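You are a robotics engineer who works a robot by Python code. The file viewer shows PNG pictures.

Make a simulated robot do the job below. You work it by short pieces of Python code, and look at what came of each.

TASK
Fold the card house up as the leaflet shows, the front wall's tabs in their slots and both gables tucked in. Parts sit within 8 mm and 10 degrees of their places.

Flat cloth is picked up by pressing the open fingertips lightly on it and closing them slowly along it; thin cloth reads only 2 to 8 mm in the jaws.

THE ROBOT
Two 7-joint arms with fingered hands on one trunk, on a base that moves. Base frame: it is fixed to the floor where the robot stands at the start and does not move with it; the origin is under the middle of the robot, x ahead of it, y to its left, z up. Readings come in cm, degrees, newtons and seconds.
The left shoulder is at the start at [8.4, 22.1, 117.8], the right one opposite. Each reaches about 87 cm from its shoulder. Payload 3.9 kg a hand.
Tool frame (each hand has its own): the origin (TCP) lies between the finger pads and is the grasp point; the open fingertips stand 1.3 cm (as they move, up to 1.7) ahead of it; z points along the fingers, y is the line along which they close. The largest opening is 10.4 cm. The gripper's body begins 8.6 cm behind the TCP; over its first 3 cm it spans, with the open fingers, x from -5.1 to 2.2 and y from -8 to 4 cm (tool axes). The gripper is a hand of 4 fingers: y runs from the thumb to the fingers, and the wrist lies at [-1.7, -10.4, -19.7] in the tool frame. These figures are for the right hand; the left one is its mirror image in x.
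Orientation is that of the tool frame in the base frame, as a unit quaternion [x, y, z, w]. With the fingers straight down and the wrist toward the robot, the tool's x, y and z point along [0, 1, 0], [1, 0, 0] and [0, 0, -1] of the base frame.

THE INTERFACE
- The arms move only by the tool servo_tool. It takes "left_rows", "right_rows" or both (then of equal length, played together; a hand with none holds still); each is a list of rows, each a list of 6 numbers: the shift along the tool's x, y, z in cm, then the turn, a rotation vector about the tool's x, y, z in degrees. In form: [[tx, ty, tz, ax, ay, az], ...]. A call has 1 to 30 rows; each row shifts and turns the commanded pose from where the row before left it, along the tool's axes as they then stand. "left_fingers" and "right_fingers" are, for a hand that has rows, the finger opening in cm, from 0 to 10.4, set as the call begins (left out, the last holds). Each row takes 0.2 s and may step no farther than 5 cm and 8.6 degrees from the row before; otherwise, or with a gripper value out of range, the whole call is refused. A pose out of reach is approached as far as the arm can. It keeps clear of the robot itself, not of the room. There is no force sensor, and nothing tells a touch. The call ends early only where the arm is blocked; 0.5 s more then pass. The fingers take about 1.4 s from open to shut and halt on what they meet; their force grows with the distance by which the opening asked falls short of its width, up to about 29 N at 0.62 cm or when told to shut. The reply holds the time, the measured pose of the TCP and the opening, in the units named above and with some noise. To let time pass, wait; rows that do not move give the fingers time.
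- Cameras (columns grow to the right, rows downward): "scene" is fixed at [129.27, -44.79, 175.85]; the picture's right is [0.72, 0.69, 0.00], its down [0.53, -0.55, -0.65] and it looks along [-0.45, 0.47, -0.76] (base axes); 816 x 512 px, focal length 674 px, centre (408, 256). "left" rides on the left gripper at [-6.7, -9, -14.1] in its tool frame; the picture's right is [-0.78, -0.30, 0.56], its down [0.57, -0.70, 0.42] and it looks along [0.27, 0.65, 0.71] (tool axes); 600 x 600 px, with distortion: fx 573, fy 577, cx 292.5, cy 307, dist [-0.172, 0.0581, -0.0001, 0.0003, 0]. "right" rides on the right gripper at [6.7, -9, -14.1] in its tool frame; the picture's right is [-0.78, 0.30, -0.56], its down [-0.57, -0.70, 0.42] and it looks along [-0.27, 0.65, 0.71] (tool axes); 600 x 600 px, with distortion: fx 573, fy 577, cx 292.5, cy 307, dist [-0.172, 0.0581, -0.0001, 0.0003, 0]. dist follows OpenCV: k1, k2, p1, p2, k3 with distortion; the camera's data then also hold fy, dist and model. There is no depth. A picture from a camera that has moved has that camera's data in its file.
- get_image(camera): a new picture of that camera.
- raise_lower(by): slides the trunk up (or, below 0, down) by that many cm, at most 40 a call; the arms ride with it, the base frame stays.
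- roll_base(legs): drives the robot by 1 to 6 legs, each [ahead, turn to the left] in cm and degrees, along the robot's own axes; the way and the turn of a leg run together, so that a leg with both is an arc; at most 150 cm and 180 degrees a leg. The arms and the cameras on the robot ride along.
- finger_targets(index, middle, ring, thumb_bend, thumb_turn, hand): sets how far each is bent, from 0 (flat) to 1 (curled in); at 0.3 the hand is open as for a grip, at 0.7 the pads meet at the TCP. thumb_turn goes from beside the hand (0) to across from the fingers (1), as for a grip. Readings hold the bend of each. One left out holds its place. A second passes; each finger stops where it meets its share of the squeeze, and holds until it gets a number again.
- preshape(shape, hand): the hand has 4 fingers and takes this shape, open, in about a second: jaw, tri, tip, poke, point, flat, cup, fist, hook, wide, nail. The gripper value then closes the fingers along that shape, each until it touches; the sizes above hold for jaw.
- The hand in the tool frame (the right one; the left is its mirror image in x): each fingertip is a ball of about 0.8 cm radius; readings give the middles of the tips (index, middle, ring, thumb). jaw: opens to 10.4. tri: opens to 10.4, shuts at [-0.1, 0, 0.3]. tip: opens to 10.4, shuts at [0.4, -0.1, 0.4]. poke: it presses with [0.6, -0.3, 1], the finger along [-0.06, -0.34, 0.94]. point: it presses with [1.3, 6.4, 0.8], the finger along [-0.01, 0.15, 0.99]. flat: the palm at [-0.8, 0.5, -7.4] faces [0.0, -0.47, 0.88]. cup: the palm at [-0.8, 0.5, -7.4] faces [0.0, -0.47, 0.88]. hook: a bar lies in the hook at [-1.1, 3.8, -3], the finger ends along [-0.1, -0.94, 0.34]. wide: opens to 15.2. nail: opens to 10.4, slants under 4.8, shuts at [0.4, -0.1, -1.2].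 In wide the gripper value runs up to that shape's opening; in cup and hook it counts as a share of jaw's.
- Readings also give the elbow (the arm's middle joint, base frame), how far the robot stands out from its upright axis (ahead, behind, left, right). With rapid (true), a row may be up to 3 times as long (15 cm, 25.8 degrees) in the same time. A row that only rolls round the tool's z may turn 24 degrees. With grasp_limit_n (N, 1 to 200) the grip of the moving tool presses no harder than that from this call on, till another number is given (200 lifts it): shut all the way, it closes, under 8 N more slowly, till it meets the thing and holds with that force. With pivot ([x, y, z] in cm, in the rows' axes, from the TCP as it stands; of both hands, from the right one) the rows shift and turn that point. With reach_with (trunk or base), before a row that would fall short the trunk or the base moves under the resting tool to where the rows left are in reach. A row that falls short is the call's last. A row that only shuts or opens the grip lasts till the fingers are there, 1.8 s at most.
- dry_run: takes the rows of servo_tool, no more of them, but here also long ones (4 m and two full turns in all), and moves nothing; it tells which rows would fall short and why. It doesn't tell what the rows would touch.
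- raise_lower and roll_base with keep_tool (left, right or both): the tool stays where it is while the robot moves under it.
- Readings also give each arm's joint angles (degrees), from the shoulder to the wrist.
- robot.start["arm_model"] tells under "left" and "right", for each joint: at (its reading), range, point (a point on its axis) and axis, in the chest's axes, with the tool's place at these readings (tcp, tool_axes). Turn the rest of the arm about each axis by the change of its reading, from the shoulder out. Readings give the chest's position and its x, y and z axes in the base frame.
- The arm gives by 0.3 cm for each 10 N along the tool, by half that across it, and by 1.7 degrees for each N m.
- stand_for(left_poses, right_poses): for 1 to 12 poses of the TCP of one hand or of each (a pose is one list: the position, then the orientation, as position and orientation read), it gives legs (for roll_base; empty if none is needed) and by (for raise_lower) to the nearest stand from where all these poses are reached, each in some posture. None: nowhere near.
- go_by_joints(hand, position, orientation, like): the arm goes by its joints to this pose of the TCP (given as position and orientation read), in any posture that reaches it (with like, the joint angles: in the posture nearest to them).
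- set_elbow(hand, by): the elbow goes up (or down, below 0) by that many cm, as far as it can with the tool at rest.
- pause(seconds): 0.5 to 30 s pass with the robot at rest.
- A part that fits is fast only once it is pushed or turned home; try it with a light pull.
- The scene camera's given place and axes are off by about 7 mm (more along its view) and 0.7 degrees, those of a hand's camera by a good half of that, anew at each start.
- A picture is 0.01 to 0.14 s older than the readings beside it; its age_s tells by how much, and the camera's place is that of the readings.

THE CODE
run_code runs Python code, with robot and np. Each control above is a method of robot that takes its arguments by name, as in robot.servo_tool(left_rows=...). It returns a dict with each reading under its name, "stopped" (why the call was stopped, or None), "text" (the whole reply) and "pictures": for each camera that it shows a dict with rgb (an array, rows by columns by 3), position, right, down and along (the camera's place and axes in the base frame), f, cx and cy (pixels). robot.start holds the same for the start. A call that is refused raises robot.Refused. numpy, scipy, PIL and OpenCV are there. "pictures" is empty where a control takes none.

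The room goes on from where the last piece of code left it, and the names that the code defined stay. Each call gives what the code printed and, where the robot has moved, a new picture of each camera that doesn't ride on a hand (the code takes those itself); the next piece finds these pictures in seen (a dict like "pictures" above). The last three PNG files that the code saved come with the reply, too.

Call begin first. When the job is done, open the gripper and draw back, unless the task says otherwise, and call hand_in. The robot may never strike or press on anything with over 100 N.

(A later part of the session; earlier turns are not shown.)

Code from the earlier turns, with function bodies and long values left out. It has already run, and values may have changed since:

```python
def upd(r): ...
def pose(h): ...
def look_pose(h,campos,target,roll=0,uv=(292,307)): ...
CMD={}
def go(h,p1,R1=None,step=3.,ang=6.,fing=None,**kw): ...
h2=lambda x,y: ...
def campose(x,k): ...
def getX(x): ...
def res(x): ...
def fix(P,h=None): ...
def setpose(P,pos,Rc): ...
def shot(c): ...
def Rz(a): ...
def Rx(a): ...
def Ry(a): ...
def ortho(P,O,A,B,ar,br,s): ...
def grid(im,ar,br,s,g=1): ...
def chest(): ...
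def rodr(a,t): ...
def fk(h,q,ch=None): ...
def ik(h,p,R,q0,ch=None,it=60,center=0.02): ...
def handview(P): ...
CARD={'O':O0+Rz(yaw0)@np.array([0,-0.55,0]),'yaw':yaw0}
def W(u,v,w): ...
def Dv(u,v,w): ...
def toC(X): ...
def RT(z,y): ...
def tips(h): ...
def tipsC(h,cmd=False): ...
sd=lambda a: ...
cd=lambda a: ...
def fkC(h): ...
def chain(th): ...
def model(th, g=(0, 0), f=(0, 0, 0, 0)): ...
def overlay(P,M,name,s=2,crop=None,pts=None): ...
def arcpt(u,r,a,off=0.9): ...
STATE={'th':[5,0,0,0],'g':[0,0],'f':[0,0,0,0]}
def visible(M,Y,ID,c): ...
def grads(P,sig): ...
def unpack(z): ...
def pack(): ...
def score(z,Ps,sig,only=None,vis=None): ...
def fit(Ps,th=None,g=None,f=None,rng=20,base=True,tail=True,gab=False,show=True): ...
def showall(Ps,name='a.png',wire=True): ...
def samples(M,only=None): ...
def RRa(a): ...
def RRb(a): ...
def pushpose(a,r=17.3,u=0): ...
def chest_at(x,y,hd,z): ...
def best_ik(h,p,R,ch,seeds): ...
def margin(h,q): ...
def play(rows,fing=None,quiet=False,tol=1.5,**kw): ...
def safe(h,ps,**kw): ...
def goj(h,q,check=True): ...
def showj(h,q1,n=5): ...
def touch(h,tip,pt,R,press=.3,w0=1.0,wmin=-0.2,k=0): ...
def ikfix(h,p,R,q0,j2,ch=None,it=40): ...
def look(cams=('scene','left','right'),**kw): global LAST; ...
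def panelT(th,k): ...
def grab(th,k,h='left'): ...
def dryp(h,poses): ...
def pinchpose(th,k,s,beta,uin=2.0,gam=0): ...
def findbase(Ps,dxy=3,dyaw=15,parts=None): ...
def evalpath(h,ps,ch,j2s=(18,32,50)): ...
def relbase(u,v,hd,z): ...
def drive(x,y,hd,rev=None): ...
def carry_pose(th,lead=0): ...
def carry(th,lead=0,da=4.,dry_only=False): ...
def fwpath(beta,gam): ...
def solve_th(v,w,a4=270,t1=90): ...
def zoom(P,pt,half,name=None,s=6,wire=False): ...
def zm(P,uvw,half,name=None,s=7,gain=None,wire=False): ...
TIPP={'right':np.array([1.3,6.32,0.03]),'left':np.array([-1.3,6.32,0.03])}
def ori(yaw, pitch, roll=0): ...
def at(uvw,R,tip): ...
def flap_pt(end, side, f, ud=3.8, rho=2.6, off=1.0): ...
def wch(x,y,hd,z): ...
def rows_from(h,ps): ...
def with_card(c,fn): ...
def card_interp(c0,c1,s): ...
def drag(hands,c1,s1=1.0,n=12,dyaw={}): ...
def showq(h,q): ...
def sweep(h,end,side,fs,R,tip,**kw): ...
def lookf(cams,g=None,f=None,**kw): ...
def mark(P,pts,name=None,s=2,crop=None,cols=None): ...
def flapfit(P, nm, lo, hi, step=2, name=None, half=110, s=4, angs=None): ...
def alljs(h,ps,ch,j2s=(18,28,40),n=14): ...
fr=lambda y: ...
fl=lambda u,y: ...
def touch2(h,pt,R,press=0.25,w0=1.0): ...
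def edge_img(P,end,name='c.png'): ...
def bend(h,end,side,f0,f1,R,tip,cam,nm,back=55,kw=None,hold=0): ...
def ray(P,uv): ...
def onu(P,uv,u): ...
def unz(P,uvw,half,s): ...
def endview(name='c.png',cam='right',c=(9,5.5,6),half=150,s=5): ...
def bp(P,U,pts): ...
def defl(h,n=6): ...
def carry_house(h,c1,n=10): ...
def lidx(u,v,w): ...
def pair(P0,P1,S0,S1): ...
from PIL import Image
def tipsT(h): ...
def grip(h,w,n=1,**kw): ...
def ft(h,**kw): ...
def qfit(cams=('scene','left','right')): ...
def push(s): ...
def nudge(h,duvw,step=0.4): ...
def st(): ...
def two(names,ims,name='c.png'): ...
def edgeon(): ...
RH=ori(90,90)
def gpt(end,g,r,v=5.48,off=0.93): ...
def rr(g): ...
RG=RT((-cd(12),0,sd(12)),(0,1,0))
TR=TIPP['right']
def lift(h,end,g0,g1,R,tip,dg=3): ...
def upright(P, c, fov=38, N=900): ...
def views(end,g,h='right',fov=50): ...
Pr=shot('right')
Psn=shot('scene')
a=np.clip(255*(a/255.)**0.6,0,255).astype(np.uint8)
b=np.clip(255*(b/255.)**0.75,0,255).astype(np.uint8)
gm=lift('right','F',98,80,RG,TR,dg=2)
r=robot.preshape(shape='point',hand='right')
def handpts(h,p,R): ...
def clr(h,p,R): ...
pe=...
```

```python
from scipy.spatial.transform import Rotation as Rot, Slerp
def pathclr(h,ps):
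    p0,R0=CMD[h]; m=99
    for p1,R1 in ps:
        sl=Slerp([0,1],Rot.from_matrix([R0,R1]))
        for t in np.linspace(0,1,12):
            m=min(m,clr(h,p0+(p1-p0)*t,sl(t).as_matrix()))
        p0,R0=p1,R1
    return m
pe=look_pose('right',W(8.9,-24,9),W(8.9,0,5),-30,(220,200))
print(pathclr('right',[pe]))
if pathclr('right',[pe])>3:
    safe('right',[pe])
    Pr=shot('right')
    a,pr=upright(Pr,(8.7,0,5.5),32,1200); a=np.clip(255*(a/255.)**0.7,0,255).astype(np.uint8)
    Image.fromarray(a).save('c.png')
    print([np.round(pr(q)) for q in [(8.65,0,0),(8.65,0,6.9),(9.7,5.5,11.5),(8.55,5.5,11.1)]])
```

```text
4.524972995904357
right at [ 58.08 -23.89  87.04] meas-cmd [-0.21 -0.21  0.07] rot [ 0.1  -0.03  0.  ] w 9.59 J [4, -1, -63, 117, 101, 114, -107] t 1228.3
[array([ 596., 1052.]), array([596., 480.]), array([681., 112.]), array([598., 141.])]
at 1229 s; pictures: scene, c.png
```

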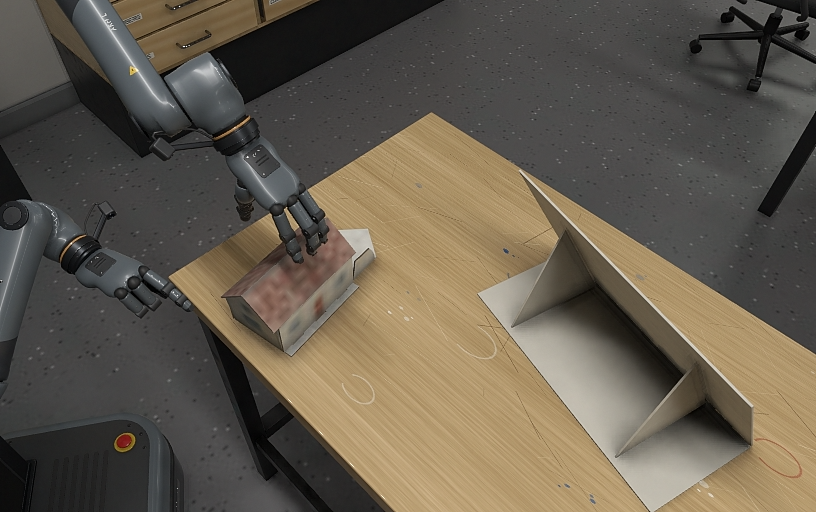

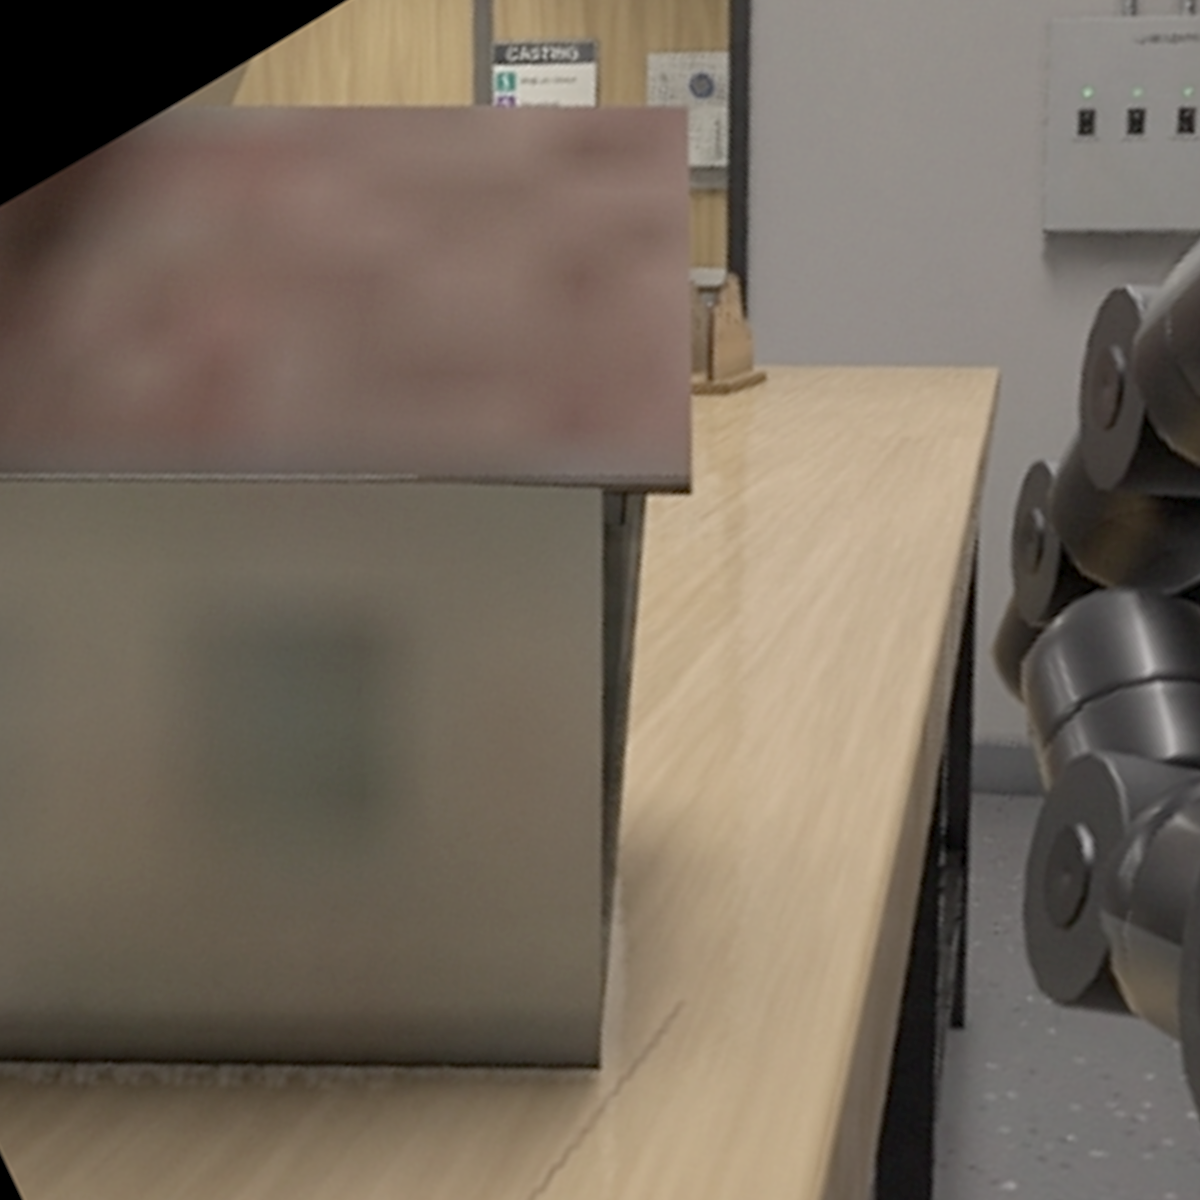

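```python
STATE['g'][1]=85.5
CARD['O']=CARD['O']+W(0.07,0,0)-W(0,0,0)
r=robot.preshape(shape='point',hand='left'); upd(r)
TL=TIPP['left']
for yaw,pit in [(180,90),(170,90),(160,90),(180,80)]:
    RK=ori(yaw,pit)
    ps=[at((-12,5.5,18),RK,TL),at((-11.3,5.5,10.7),RK,TL)]
    t=dryp('left',ps); print(yaw,pit,t.split('\n')[0][:200])
    if t.startswith('every'): break
p2=[at((18,5.48,9),RG,TR),at((11.5,5.48,9),RG,TR)]
print(pathclr('right',p2[:1]),dryp('right',p2))
```

```text
180 90 every row is in reach
4.578526784652032 every row is in reach
right fingertips at the last pose, as now bent (base frame): [[71.4, -19.5, 94.3], [65.1, -25.3, 90.8], [64.8, -25.4, 88.9], [68.5, -22.5, 94.3]]
at 1232 s; pictures: scene
```

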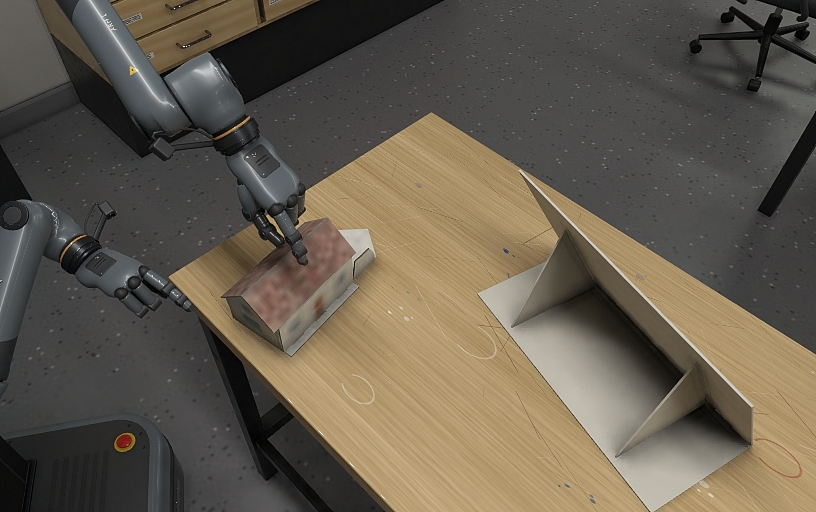

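```python
safe('left',[at((-12,5.5,18),RK,TL),at((-11.4,5.5,10.8),RK,TL)])
safe('right',p2)
ft('right',thumb_bend=0.2)
print(np.round(tipsC('left'),2).tolist())
out=look()
```

```text
left at [67.98 -2.72 95.83] meas-cmd [-0.13  0.35 -0.3 ] rot [0.2  0.47 0.11] w 9.6 J [124, 28, -127, 97, 92, -64, 127] t 1236.5
right at [ 65.48 -19.77  93.06] meas-cmd [0.12 0.06 0.04] rot [ 0.32 -0.15  0.32] w 9.59 J [-5, 34, -50, 129, 101, 52, 5] t 1241.1
[0.29, 1.0, 1.0, 0.27, 0.87] [[11.45, 5.57, 9.03], [16.31, -1.48, 5.49], [16.43, -1.79, 3.53], [11.55, -7.68, 9.18]]
[[-11.7, 5.4, 10.57], [-4.64, 3.13, 16.2], [-4.4, 1.23, 16.67], [-8.48, 6.11, 13.18]]
FIT O [64.59 -8.58 85.3 ] yaw -82.3 th [91.4 48.3 79.5 49.4] cum [ 91.4 139.8 219.3 268.7] g [-0. 86.] f [93. 94. 92. 92.] tip [11.4   0.14] score 149
at 1243 s; pictures: scene, a.png, b.png
```

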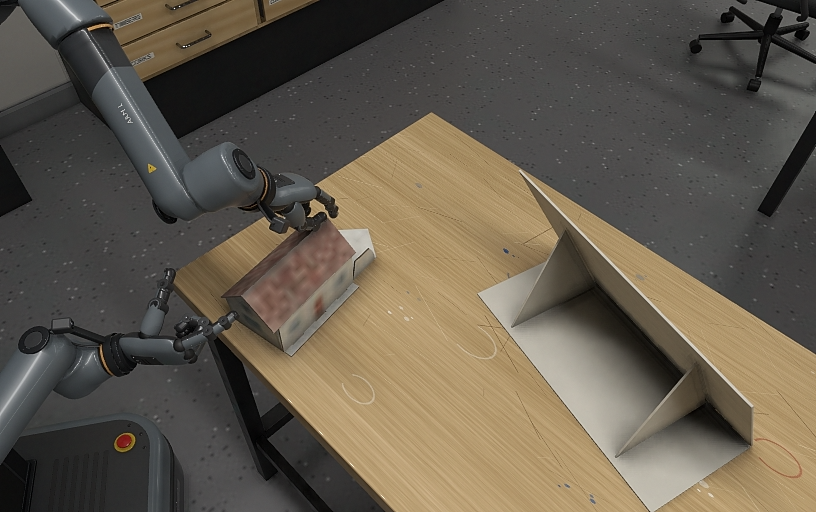

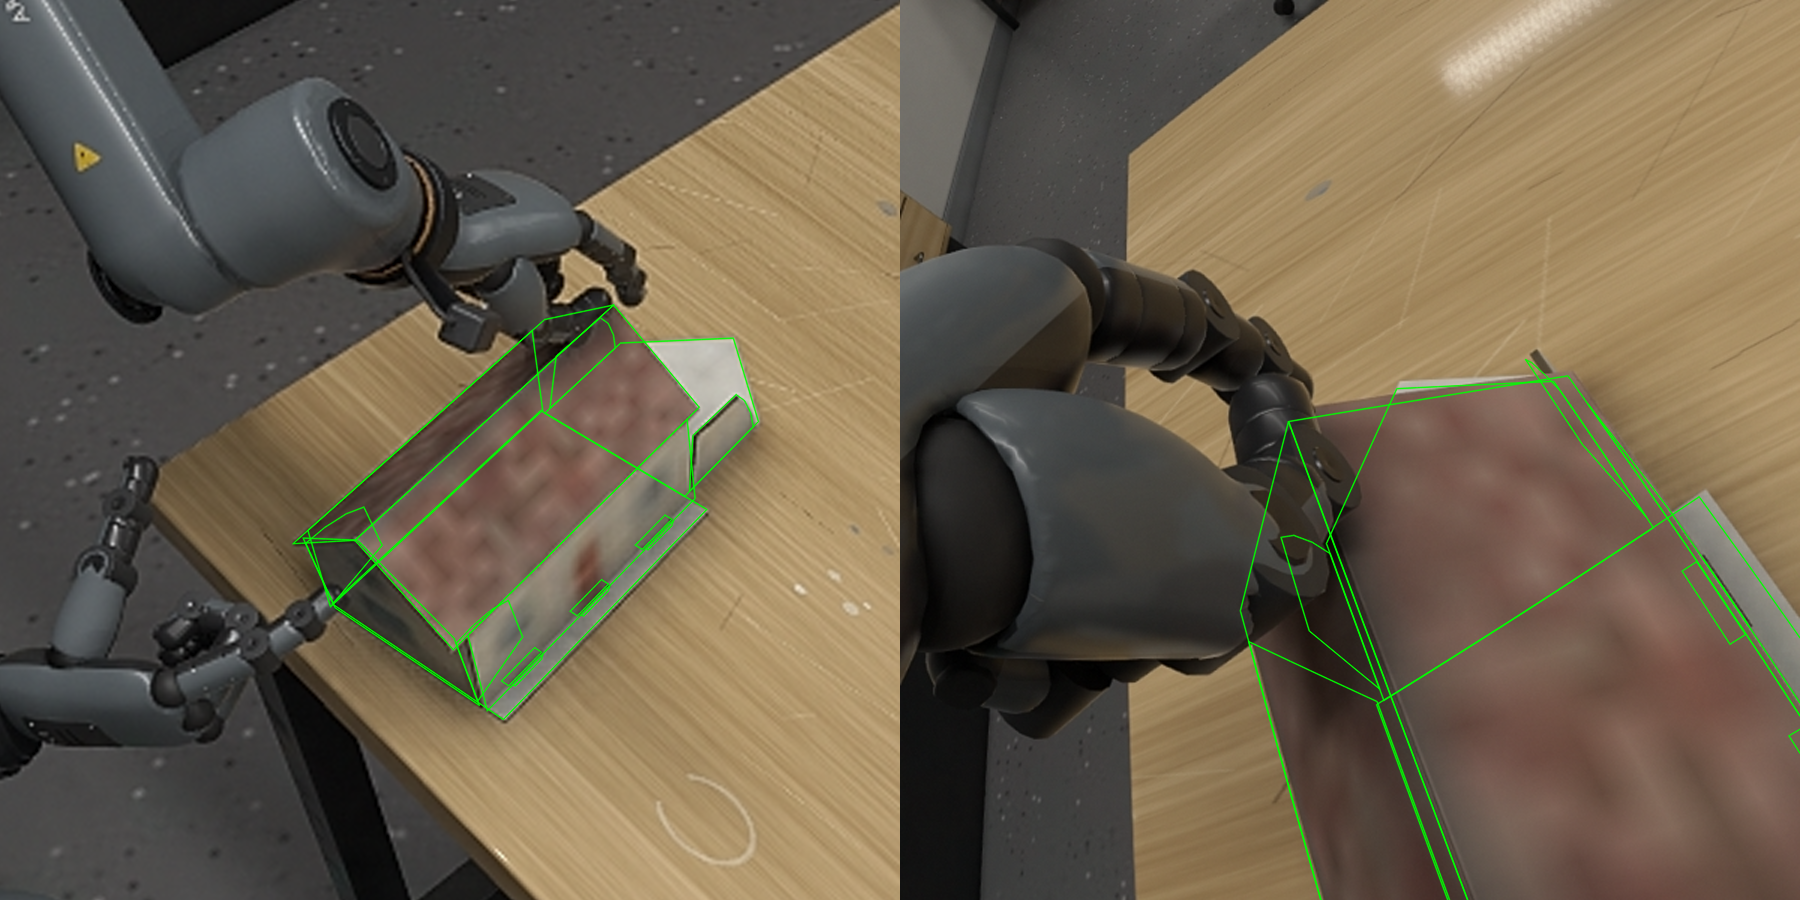

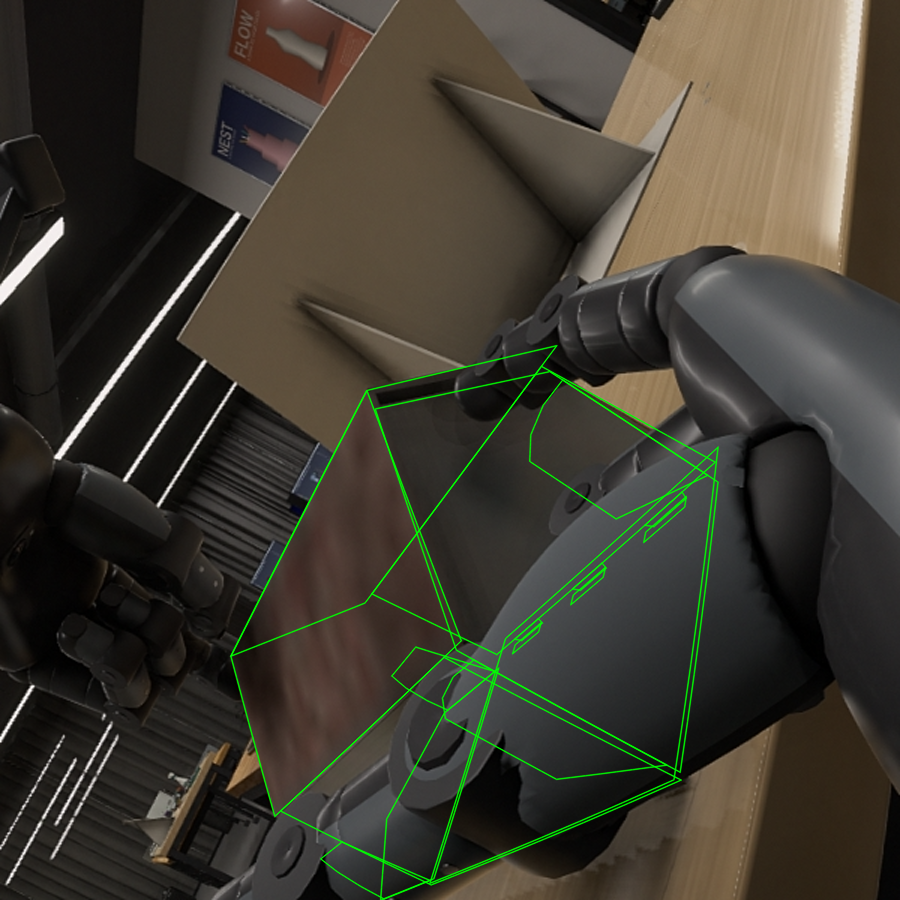

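```python
STATE['th']=np.array([90.3,50,80,50])
def both(dl,dr,n=2):
    rows={}
    for h,d in [('left',dl),('right',dr)]:
        p,R=CMD[h]; dw=W(*d)-W(0,0,0); t=R.T@dw/n
        rows[h+'_rows']=[list(t)+[0,0,0]]*n
        CMD[h]=(p+dw,R)
    r=robot.servo_tool(**rows); upd(r)
    if r['stopped']: print('STOPPED',r['stopped'])
    A=[];B=[];DL=[];DR=[]
    for i in range(2):
        r=robot.pause(seconds=0.5); upd(r)
        A.append(tipsC('left')[0]);B.append(tipsC('right')[0])
        DL.append(toC(pose('left')[0])-toC(CMD['left'][0])); DR.append(toC(pose('right')[0])-toC(CMD['right'][0]))
    A=np.mean(A,0);B=np.mean(B,0)
    print('L',np.round(A,2),'R',np.round(B,2),'span %.2f'%abs(B[0]-A[0]),'dL',np.round(np.mean(DL,0),2),'dR',np.round(np.mean(DR,0),2))
print(type(CMD['left']))
both((0.7,0.1,0.1),(-1.0,-0.05,0),3)
for i in range(3): both((0.25,0,0),(-0.25,0,0))
views('F',86)
```

```text
<class 'tuple'>
L [-10.79   5.4   10.75] R [10.81  5.34  9.02] span 21.61 dL [-0.25 -0.16 -0.18] dR [ 0.25 -0.14  0.03]
L [-10.53   5.42  10.85] R [10.53  5.24  9.11] span 21.06 dL [-0.15 -0.15 -0.14] dR [ 0.21 -0.24  0.11]
L [-10.46   5.43  11.12] R [10.53  5.4   9.07] span 20.99 dL [-0.39 -0.14  0.14] dR [ 0.31 -0.14  0.09]
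L [-10.24   5.41  10.87] R [10.22  5.45  9.17] span 20.46 dL [-0.29 -0.18 -0.09] dR [ 0.25 -0.16  0.2 ]
at 1251 s; pictures: scene, c.png
```

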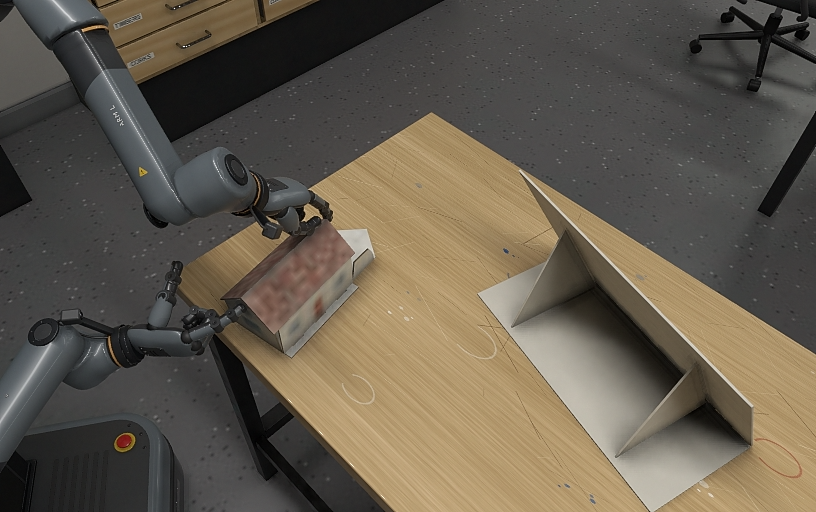

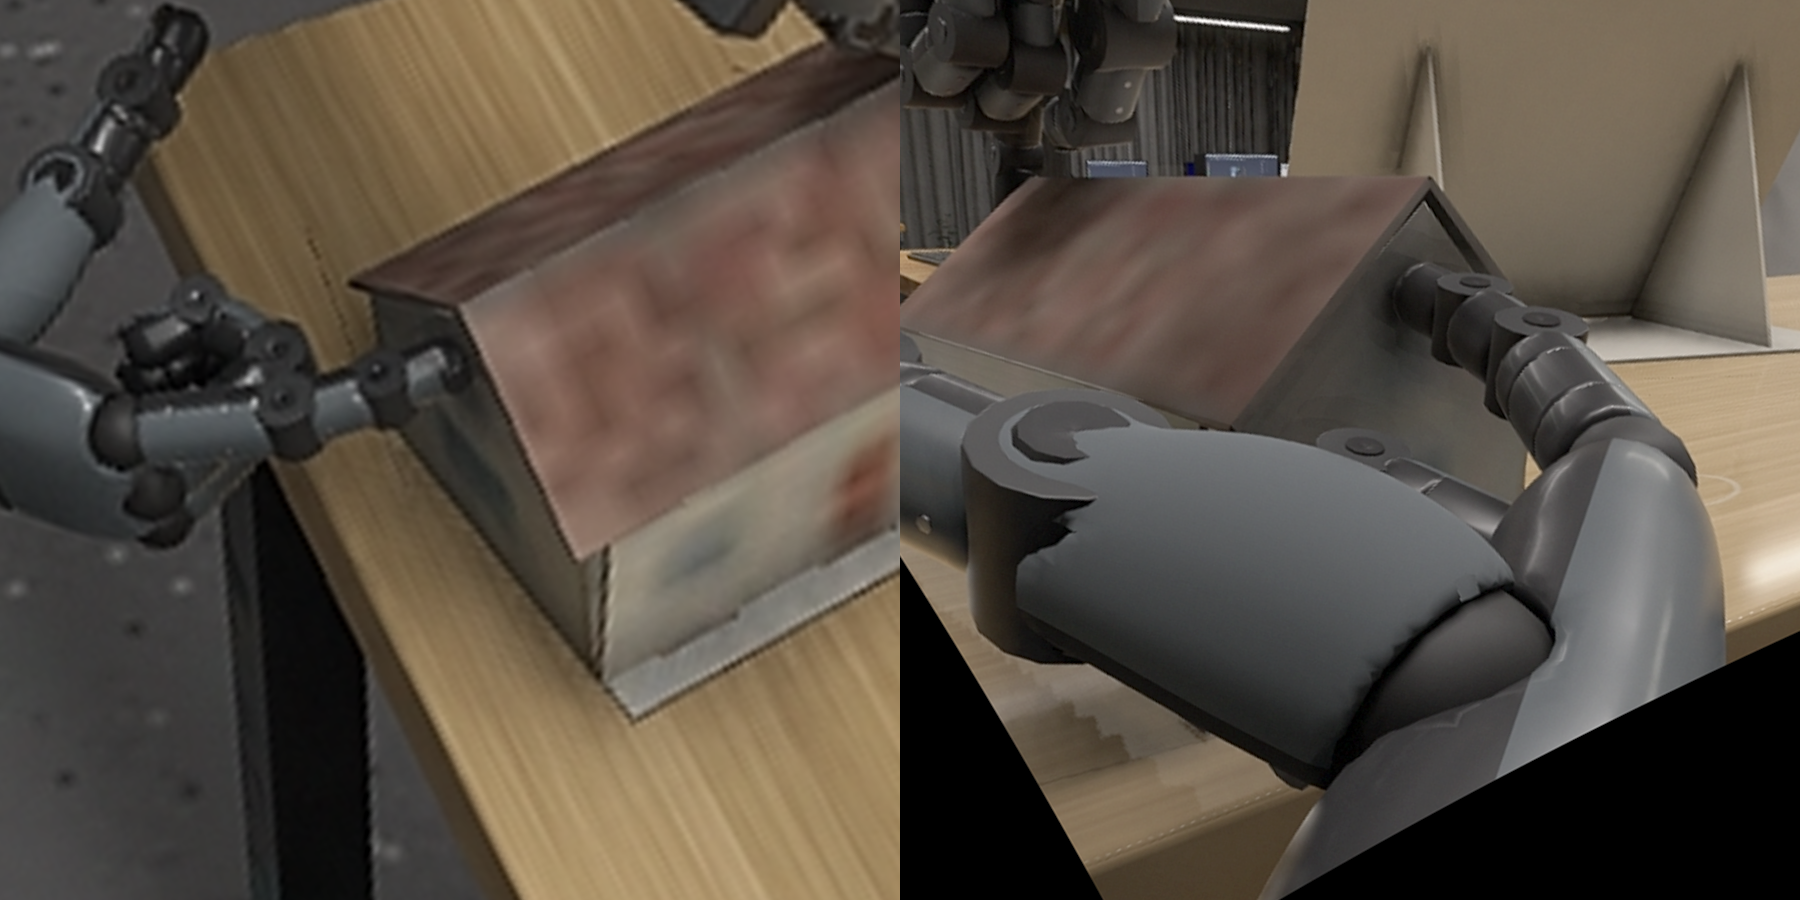

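```python
def apex():
    Pr=shot('right')
    a,_=upright(Pr,(9.3,5.5,10.3),14,600); return np.clip(255*(a/255.)**0.6,0,255).astype(np.uint8)
ims=[apex()]
for i in range(2):
    both((0.25,0,0),(-0.25,0,0)); ims.append(apex())
Image.fromarray(np.hstack(ims)).save('a.png')
views('F',86)
```

```text
L [-10.08   5.43  10.85] R [10.04  5.53  9.01] span 20.11 dL [-0.42 -0.14 -0.09] dR [ 0.33 -0.15  0.03]
L [-9.57  5.41 10.89] R [9.59 5.42 8.95] span 19.16 dL [-0.35 -0.17 -0.06] dR [ 0.15 -0.21  0.02]
at 1255 s; pictures: scene, a.png, c.png
```

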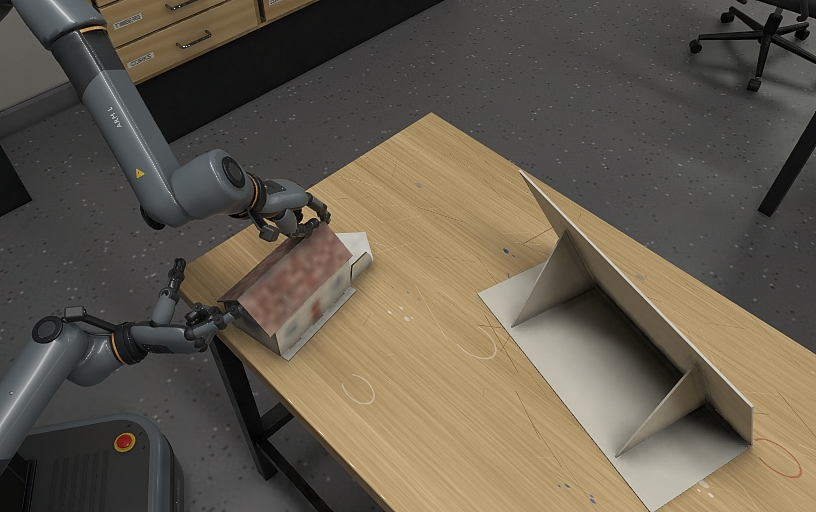

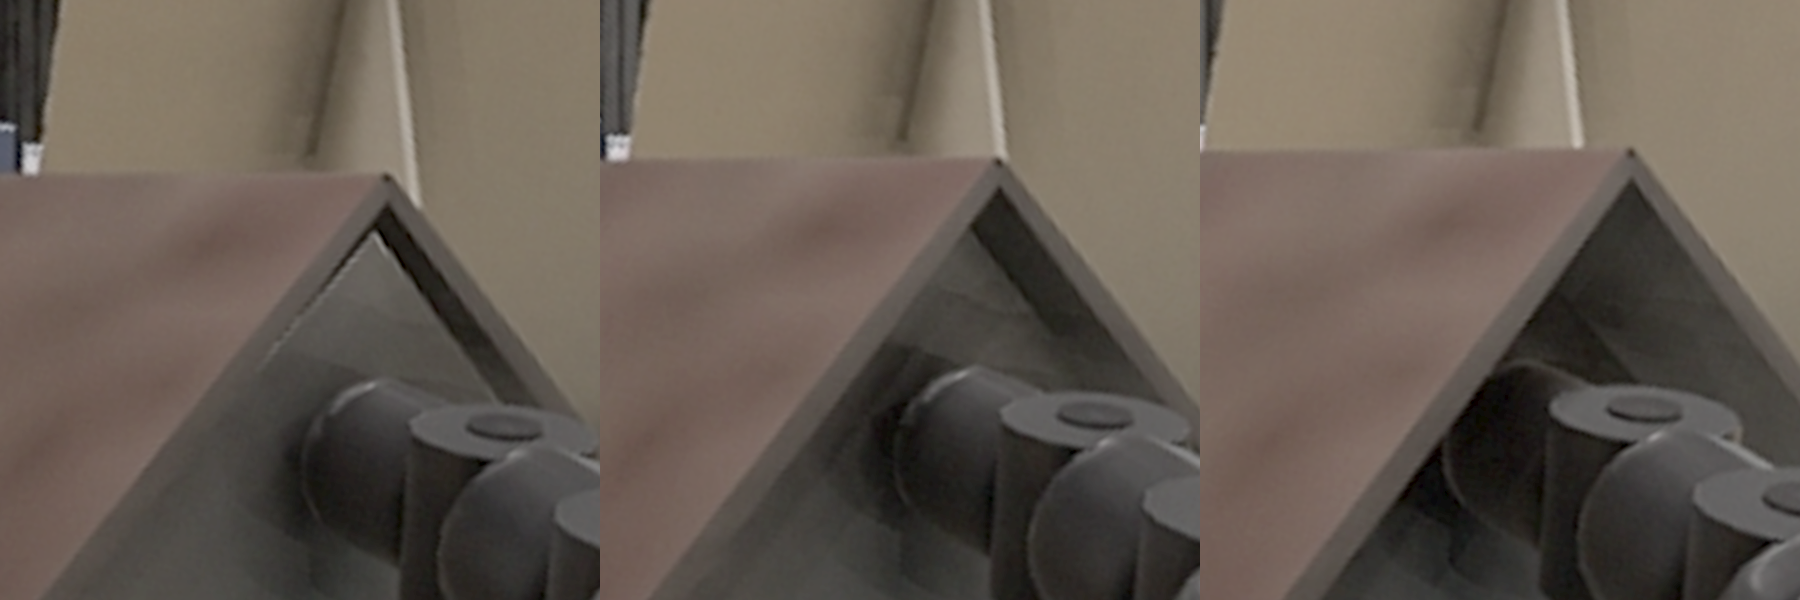

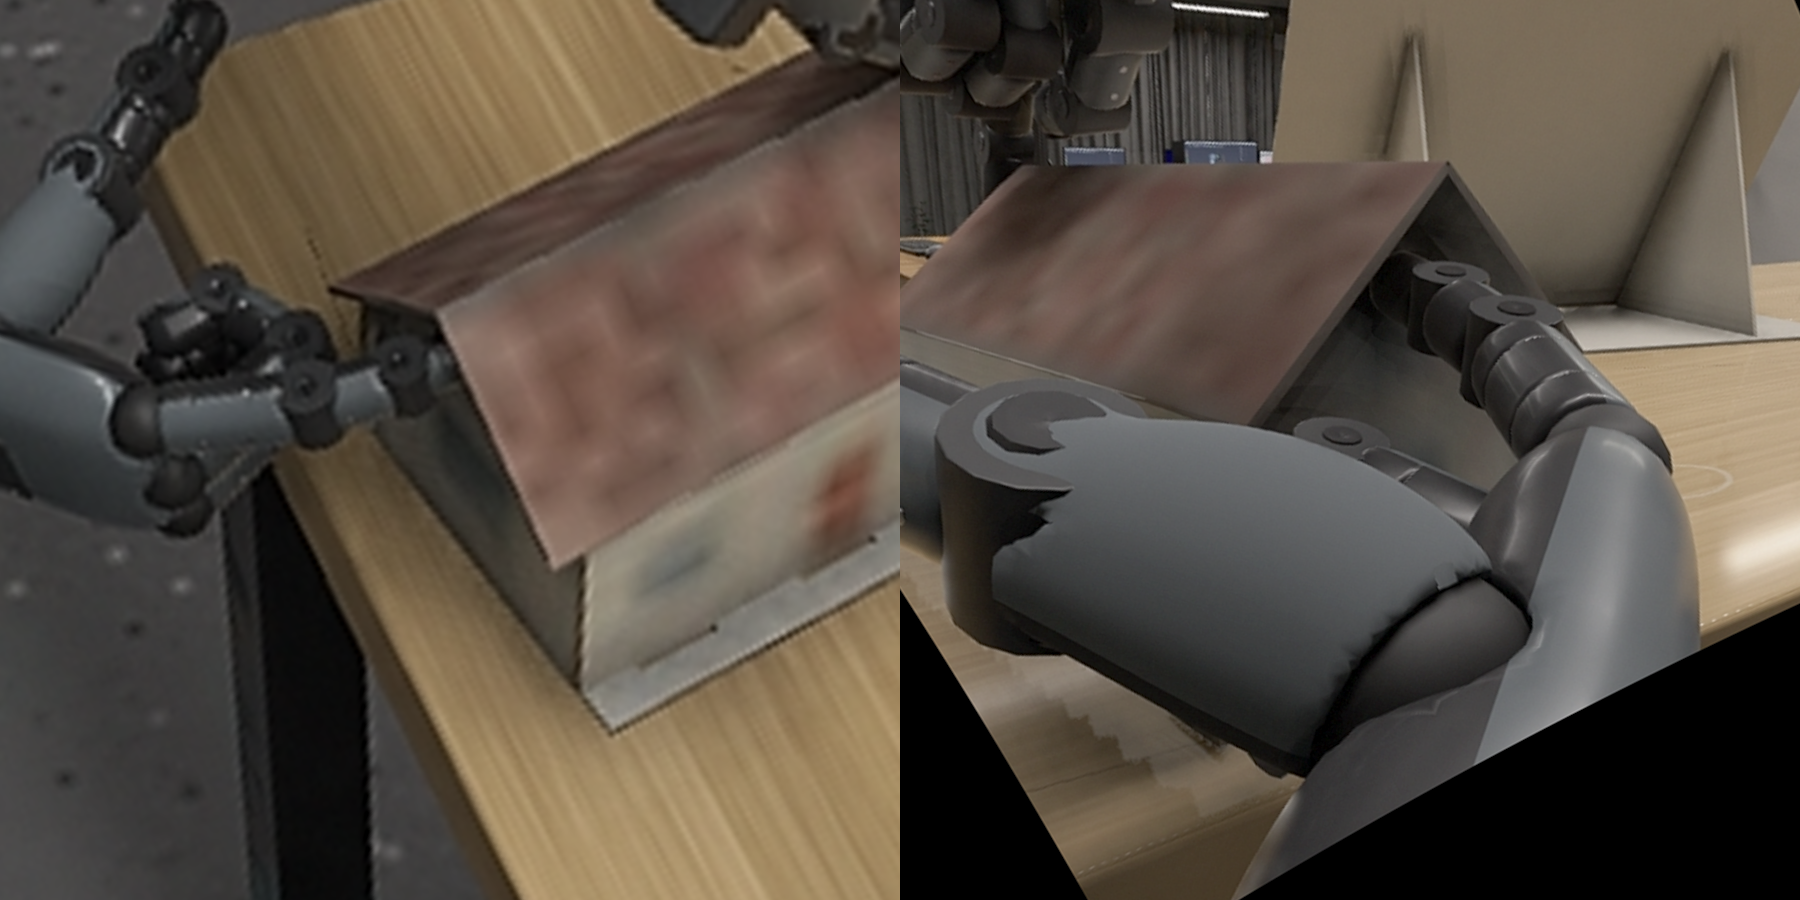

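```python
ims=[]
for i in range(3):
    both((0,0,0),(0.3,0,0)); ims.append(apex())
Image.fromarray(np.hstack(ims)).save('a.png')
views('F',90)
```

```text
L [-9.52  5.41 10.86] R [9.74 5.32 9.1 ] span 19.26 dL [-0.32 -0.17 -0.12] dR [ 0.13 -0.13  0.1 ]
L [-9.69  5.38 10.81] R [10.03  5.32  9.01] span 19.72 dL [-0.32 -0.17 -0.12] dR [ 0.13 -0.13  0.01]
L [-9.69  5.38 10.81] R [10.45  5.27  9.09] span 20.14 dL [-0.32 -0.17 -0.12] dR [ 0.25 -0.19  0.09]
at 1260 s; pictures: scene, a.png, c.png
```

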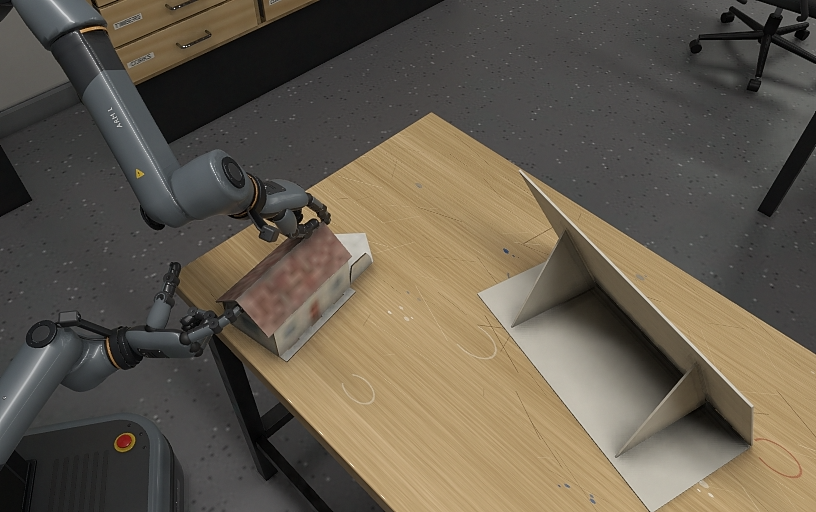

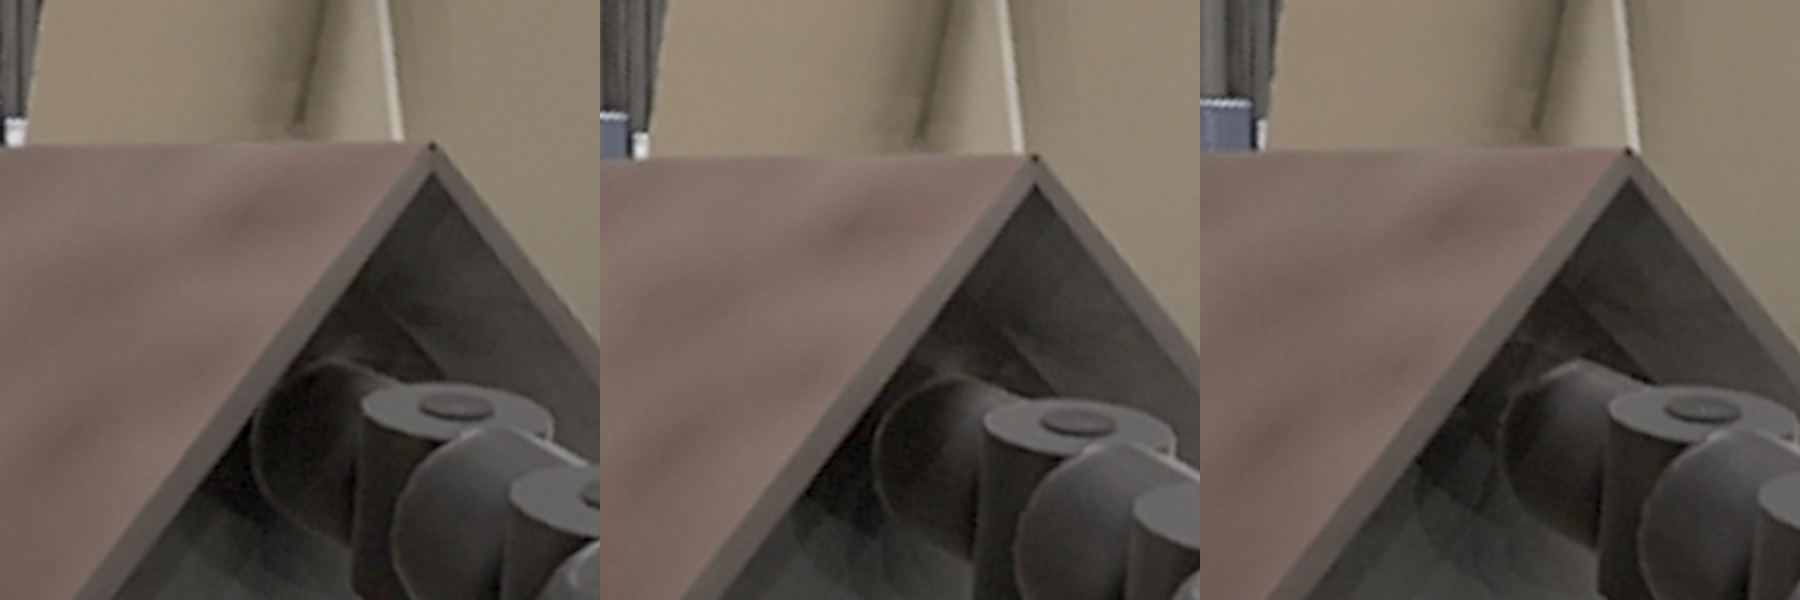

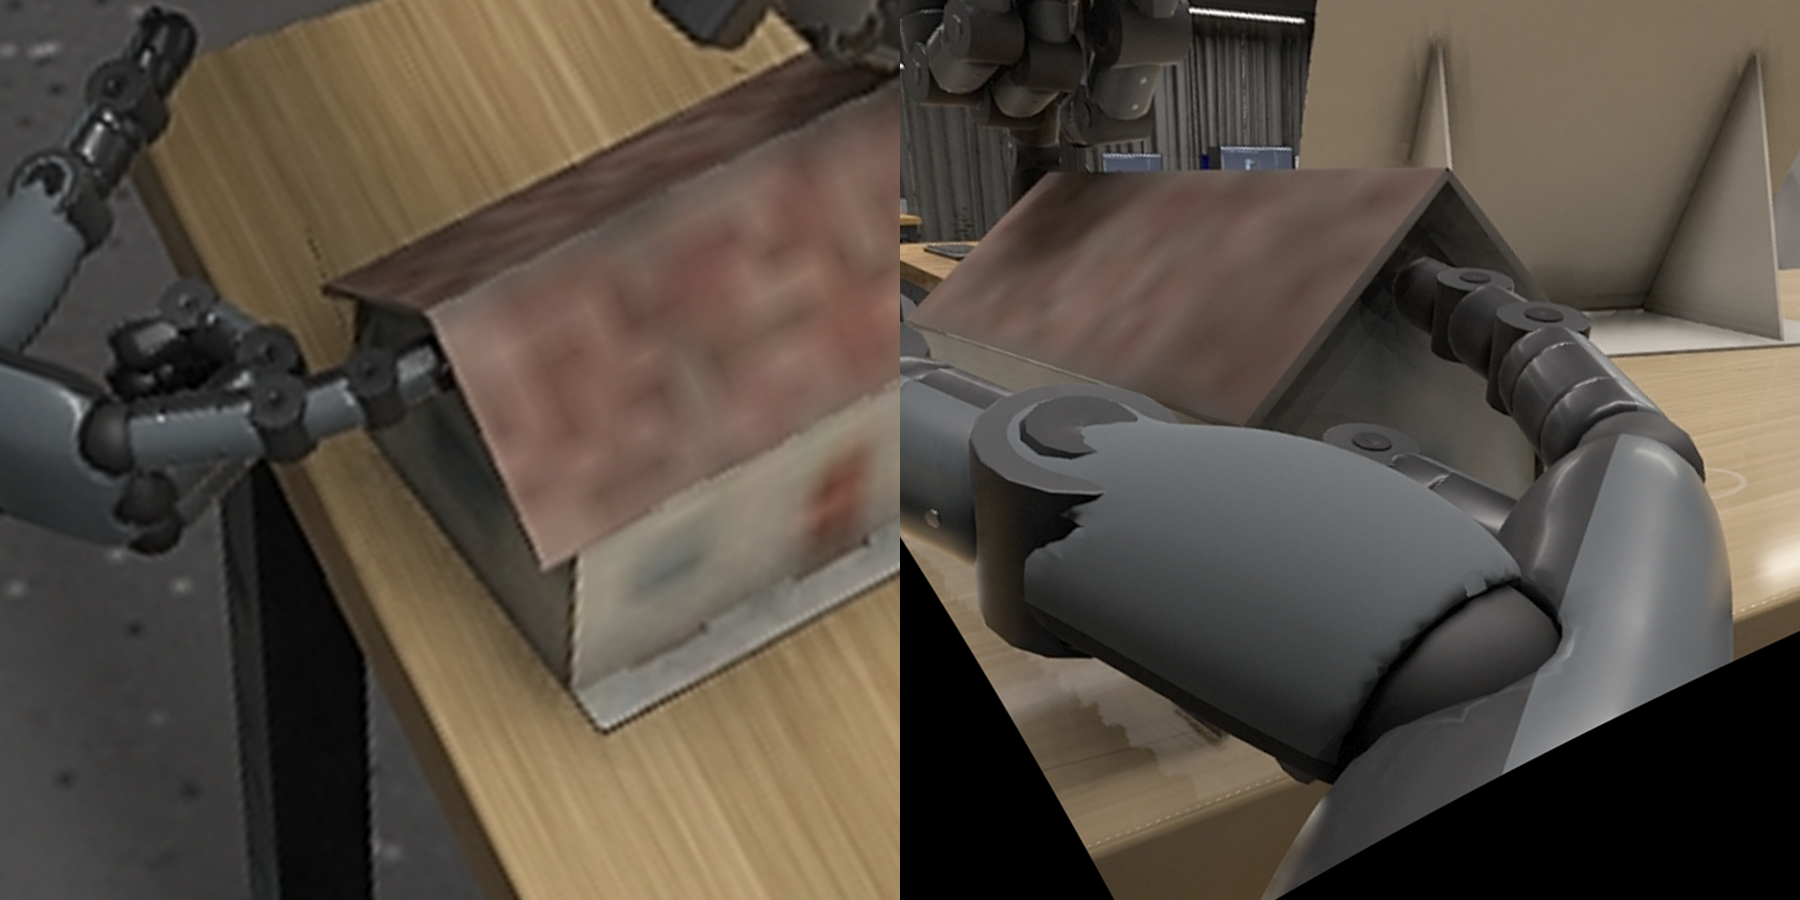

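```python
both((-1.2,0,0),(2,0,0),3)
go('left',*at((-12,5.5,18),RK,TL),step=2)
go('right',*at((18,5.48,9),RG,TR),step=2)
r=robot.preshape(shape='point',hand='right'); upd(r)
STATE['g'][1]=91
CARD['O']=CARD['O']+W(0.9,0,0)-W(0,0,0)
def basefit(cams=('scene','left','right'),rng=14):
    th=STATE['th'].copy()
    out=look(cams,rng=rng); print('th fit',np.round(STATE['th'],1)); STATE['th']=th
basefit()
for roll in [-30,-15,0,-45,-60]:
    pe=look_pose('right',W(22,-16,8),W(8.6,8,5.5),roll,(200,200))
    c=pathclr('right',[pe]); t=dryp('right',[pe]).split('\n')[0][:100]
    print(roll,round(c,1),t)
    if c>3 and t.startswith('every'): break
```

```text
L [-10.85   5.4   10.79] R [12.47  5.37  9.08] span 23.33 dL [-0.27 -0.16 -0.14] dR [ 0.28 -0.09  0.09]
left at [ 67.86  -2.24 103.23] meas-cmd [-0.15  0.15 -0.1 ] rot [0.2  0.36 0.23] w 0.0 J [129, 33, -124, 96, 98, -68, 120] t 1263.1
right at [ 66.12 -26.35  92.72] meas-cmd [-0.01 -0.16 -0.3 ] rot [ 0.32 -0.05  0.45] w 11.74 J [-14, 44, -51, 137, 95, 54, 11] t 1264.3
FIT O [64.85 -9.47 85.3 ] yaw -82.9 th [91.6 47.4 81.  47.8] cum [ 91.6 139.  220.  267.7] g [-0. 91.] f [93. 94. 92. 92.] tip [11.42  0.15] score 175
th fit [91.6 47.4 81.  47.8]
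-30 6.2 every row is in reach
at 1265 s; pictures: scene, a.png, b.png
```

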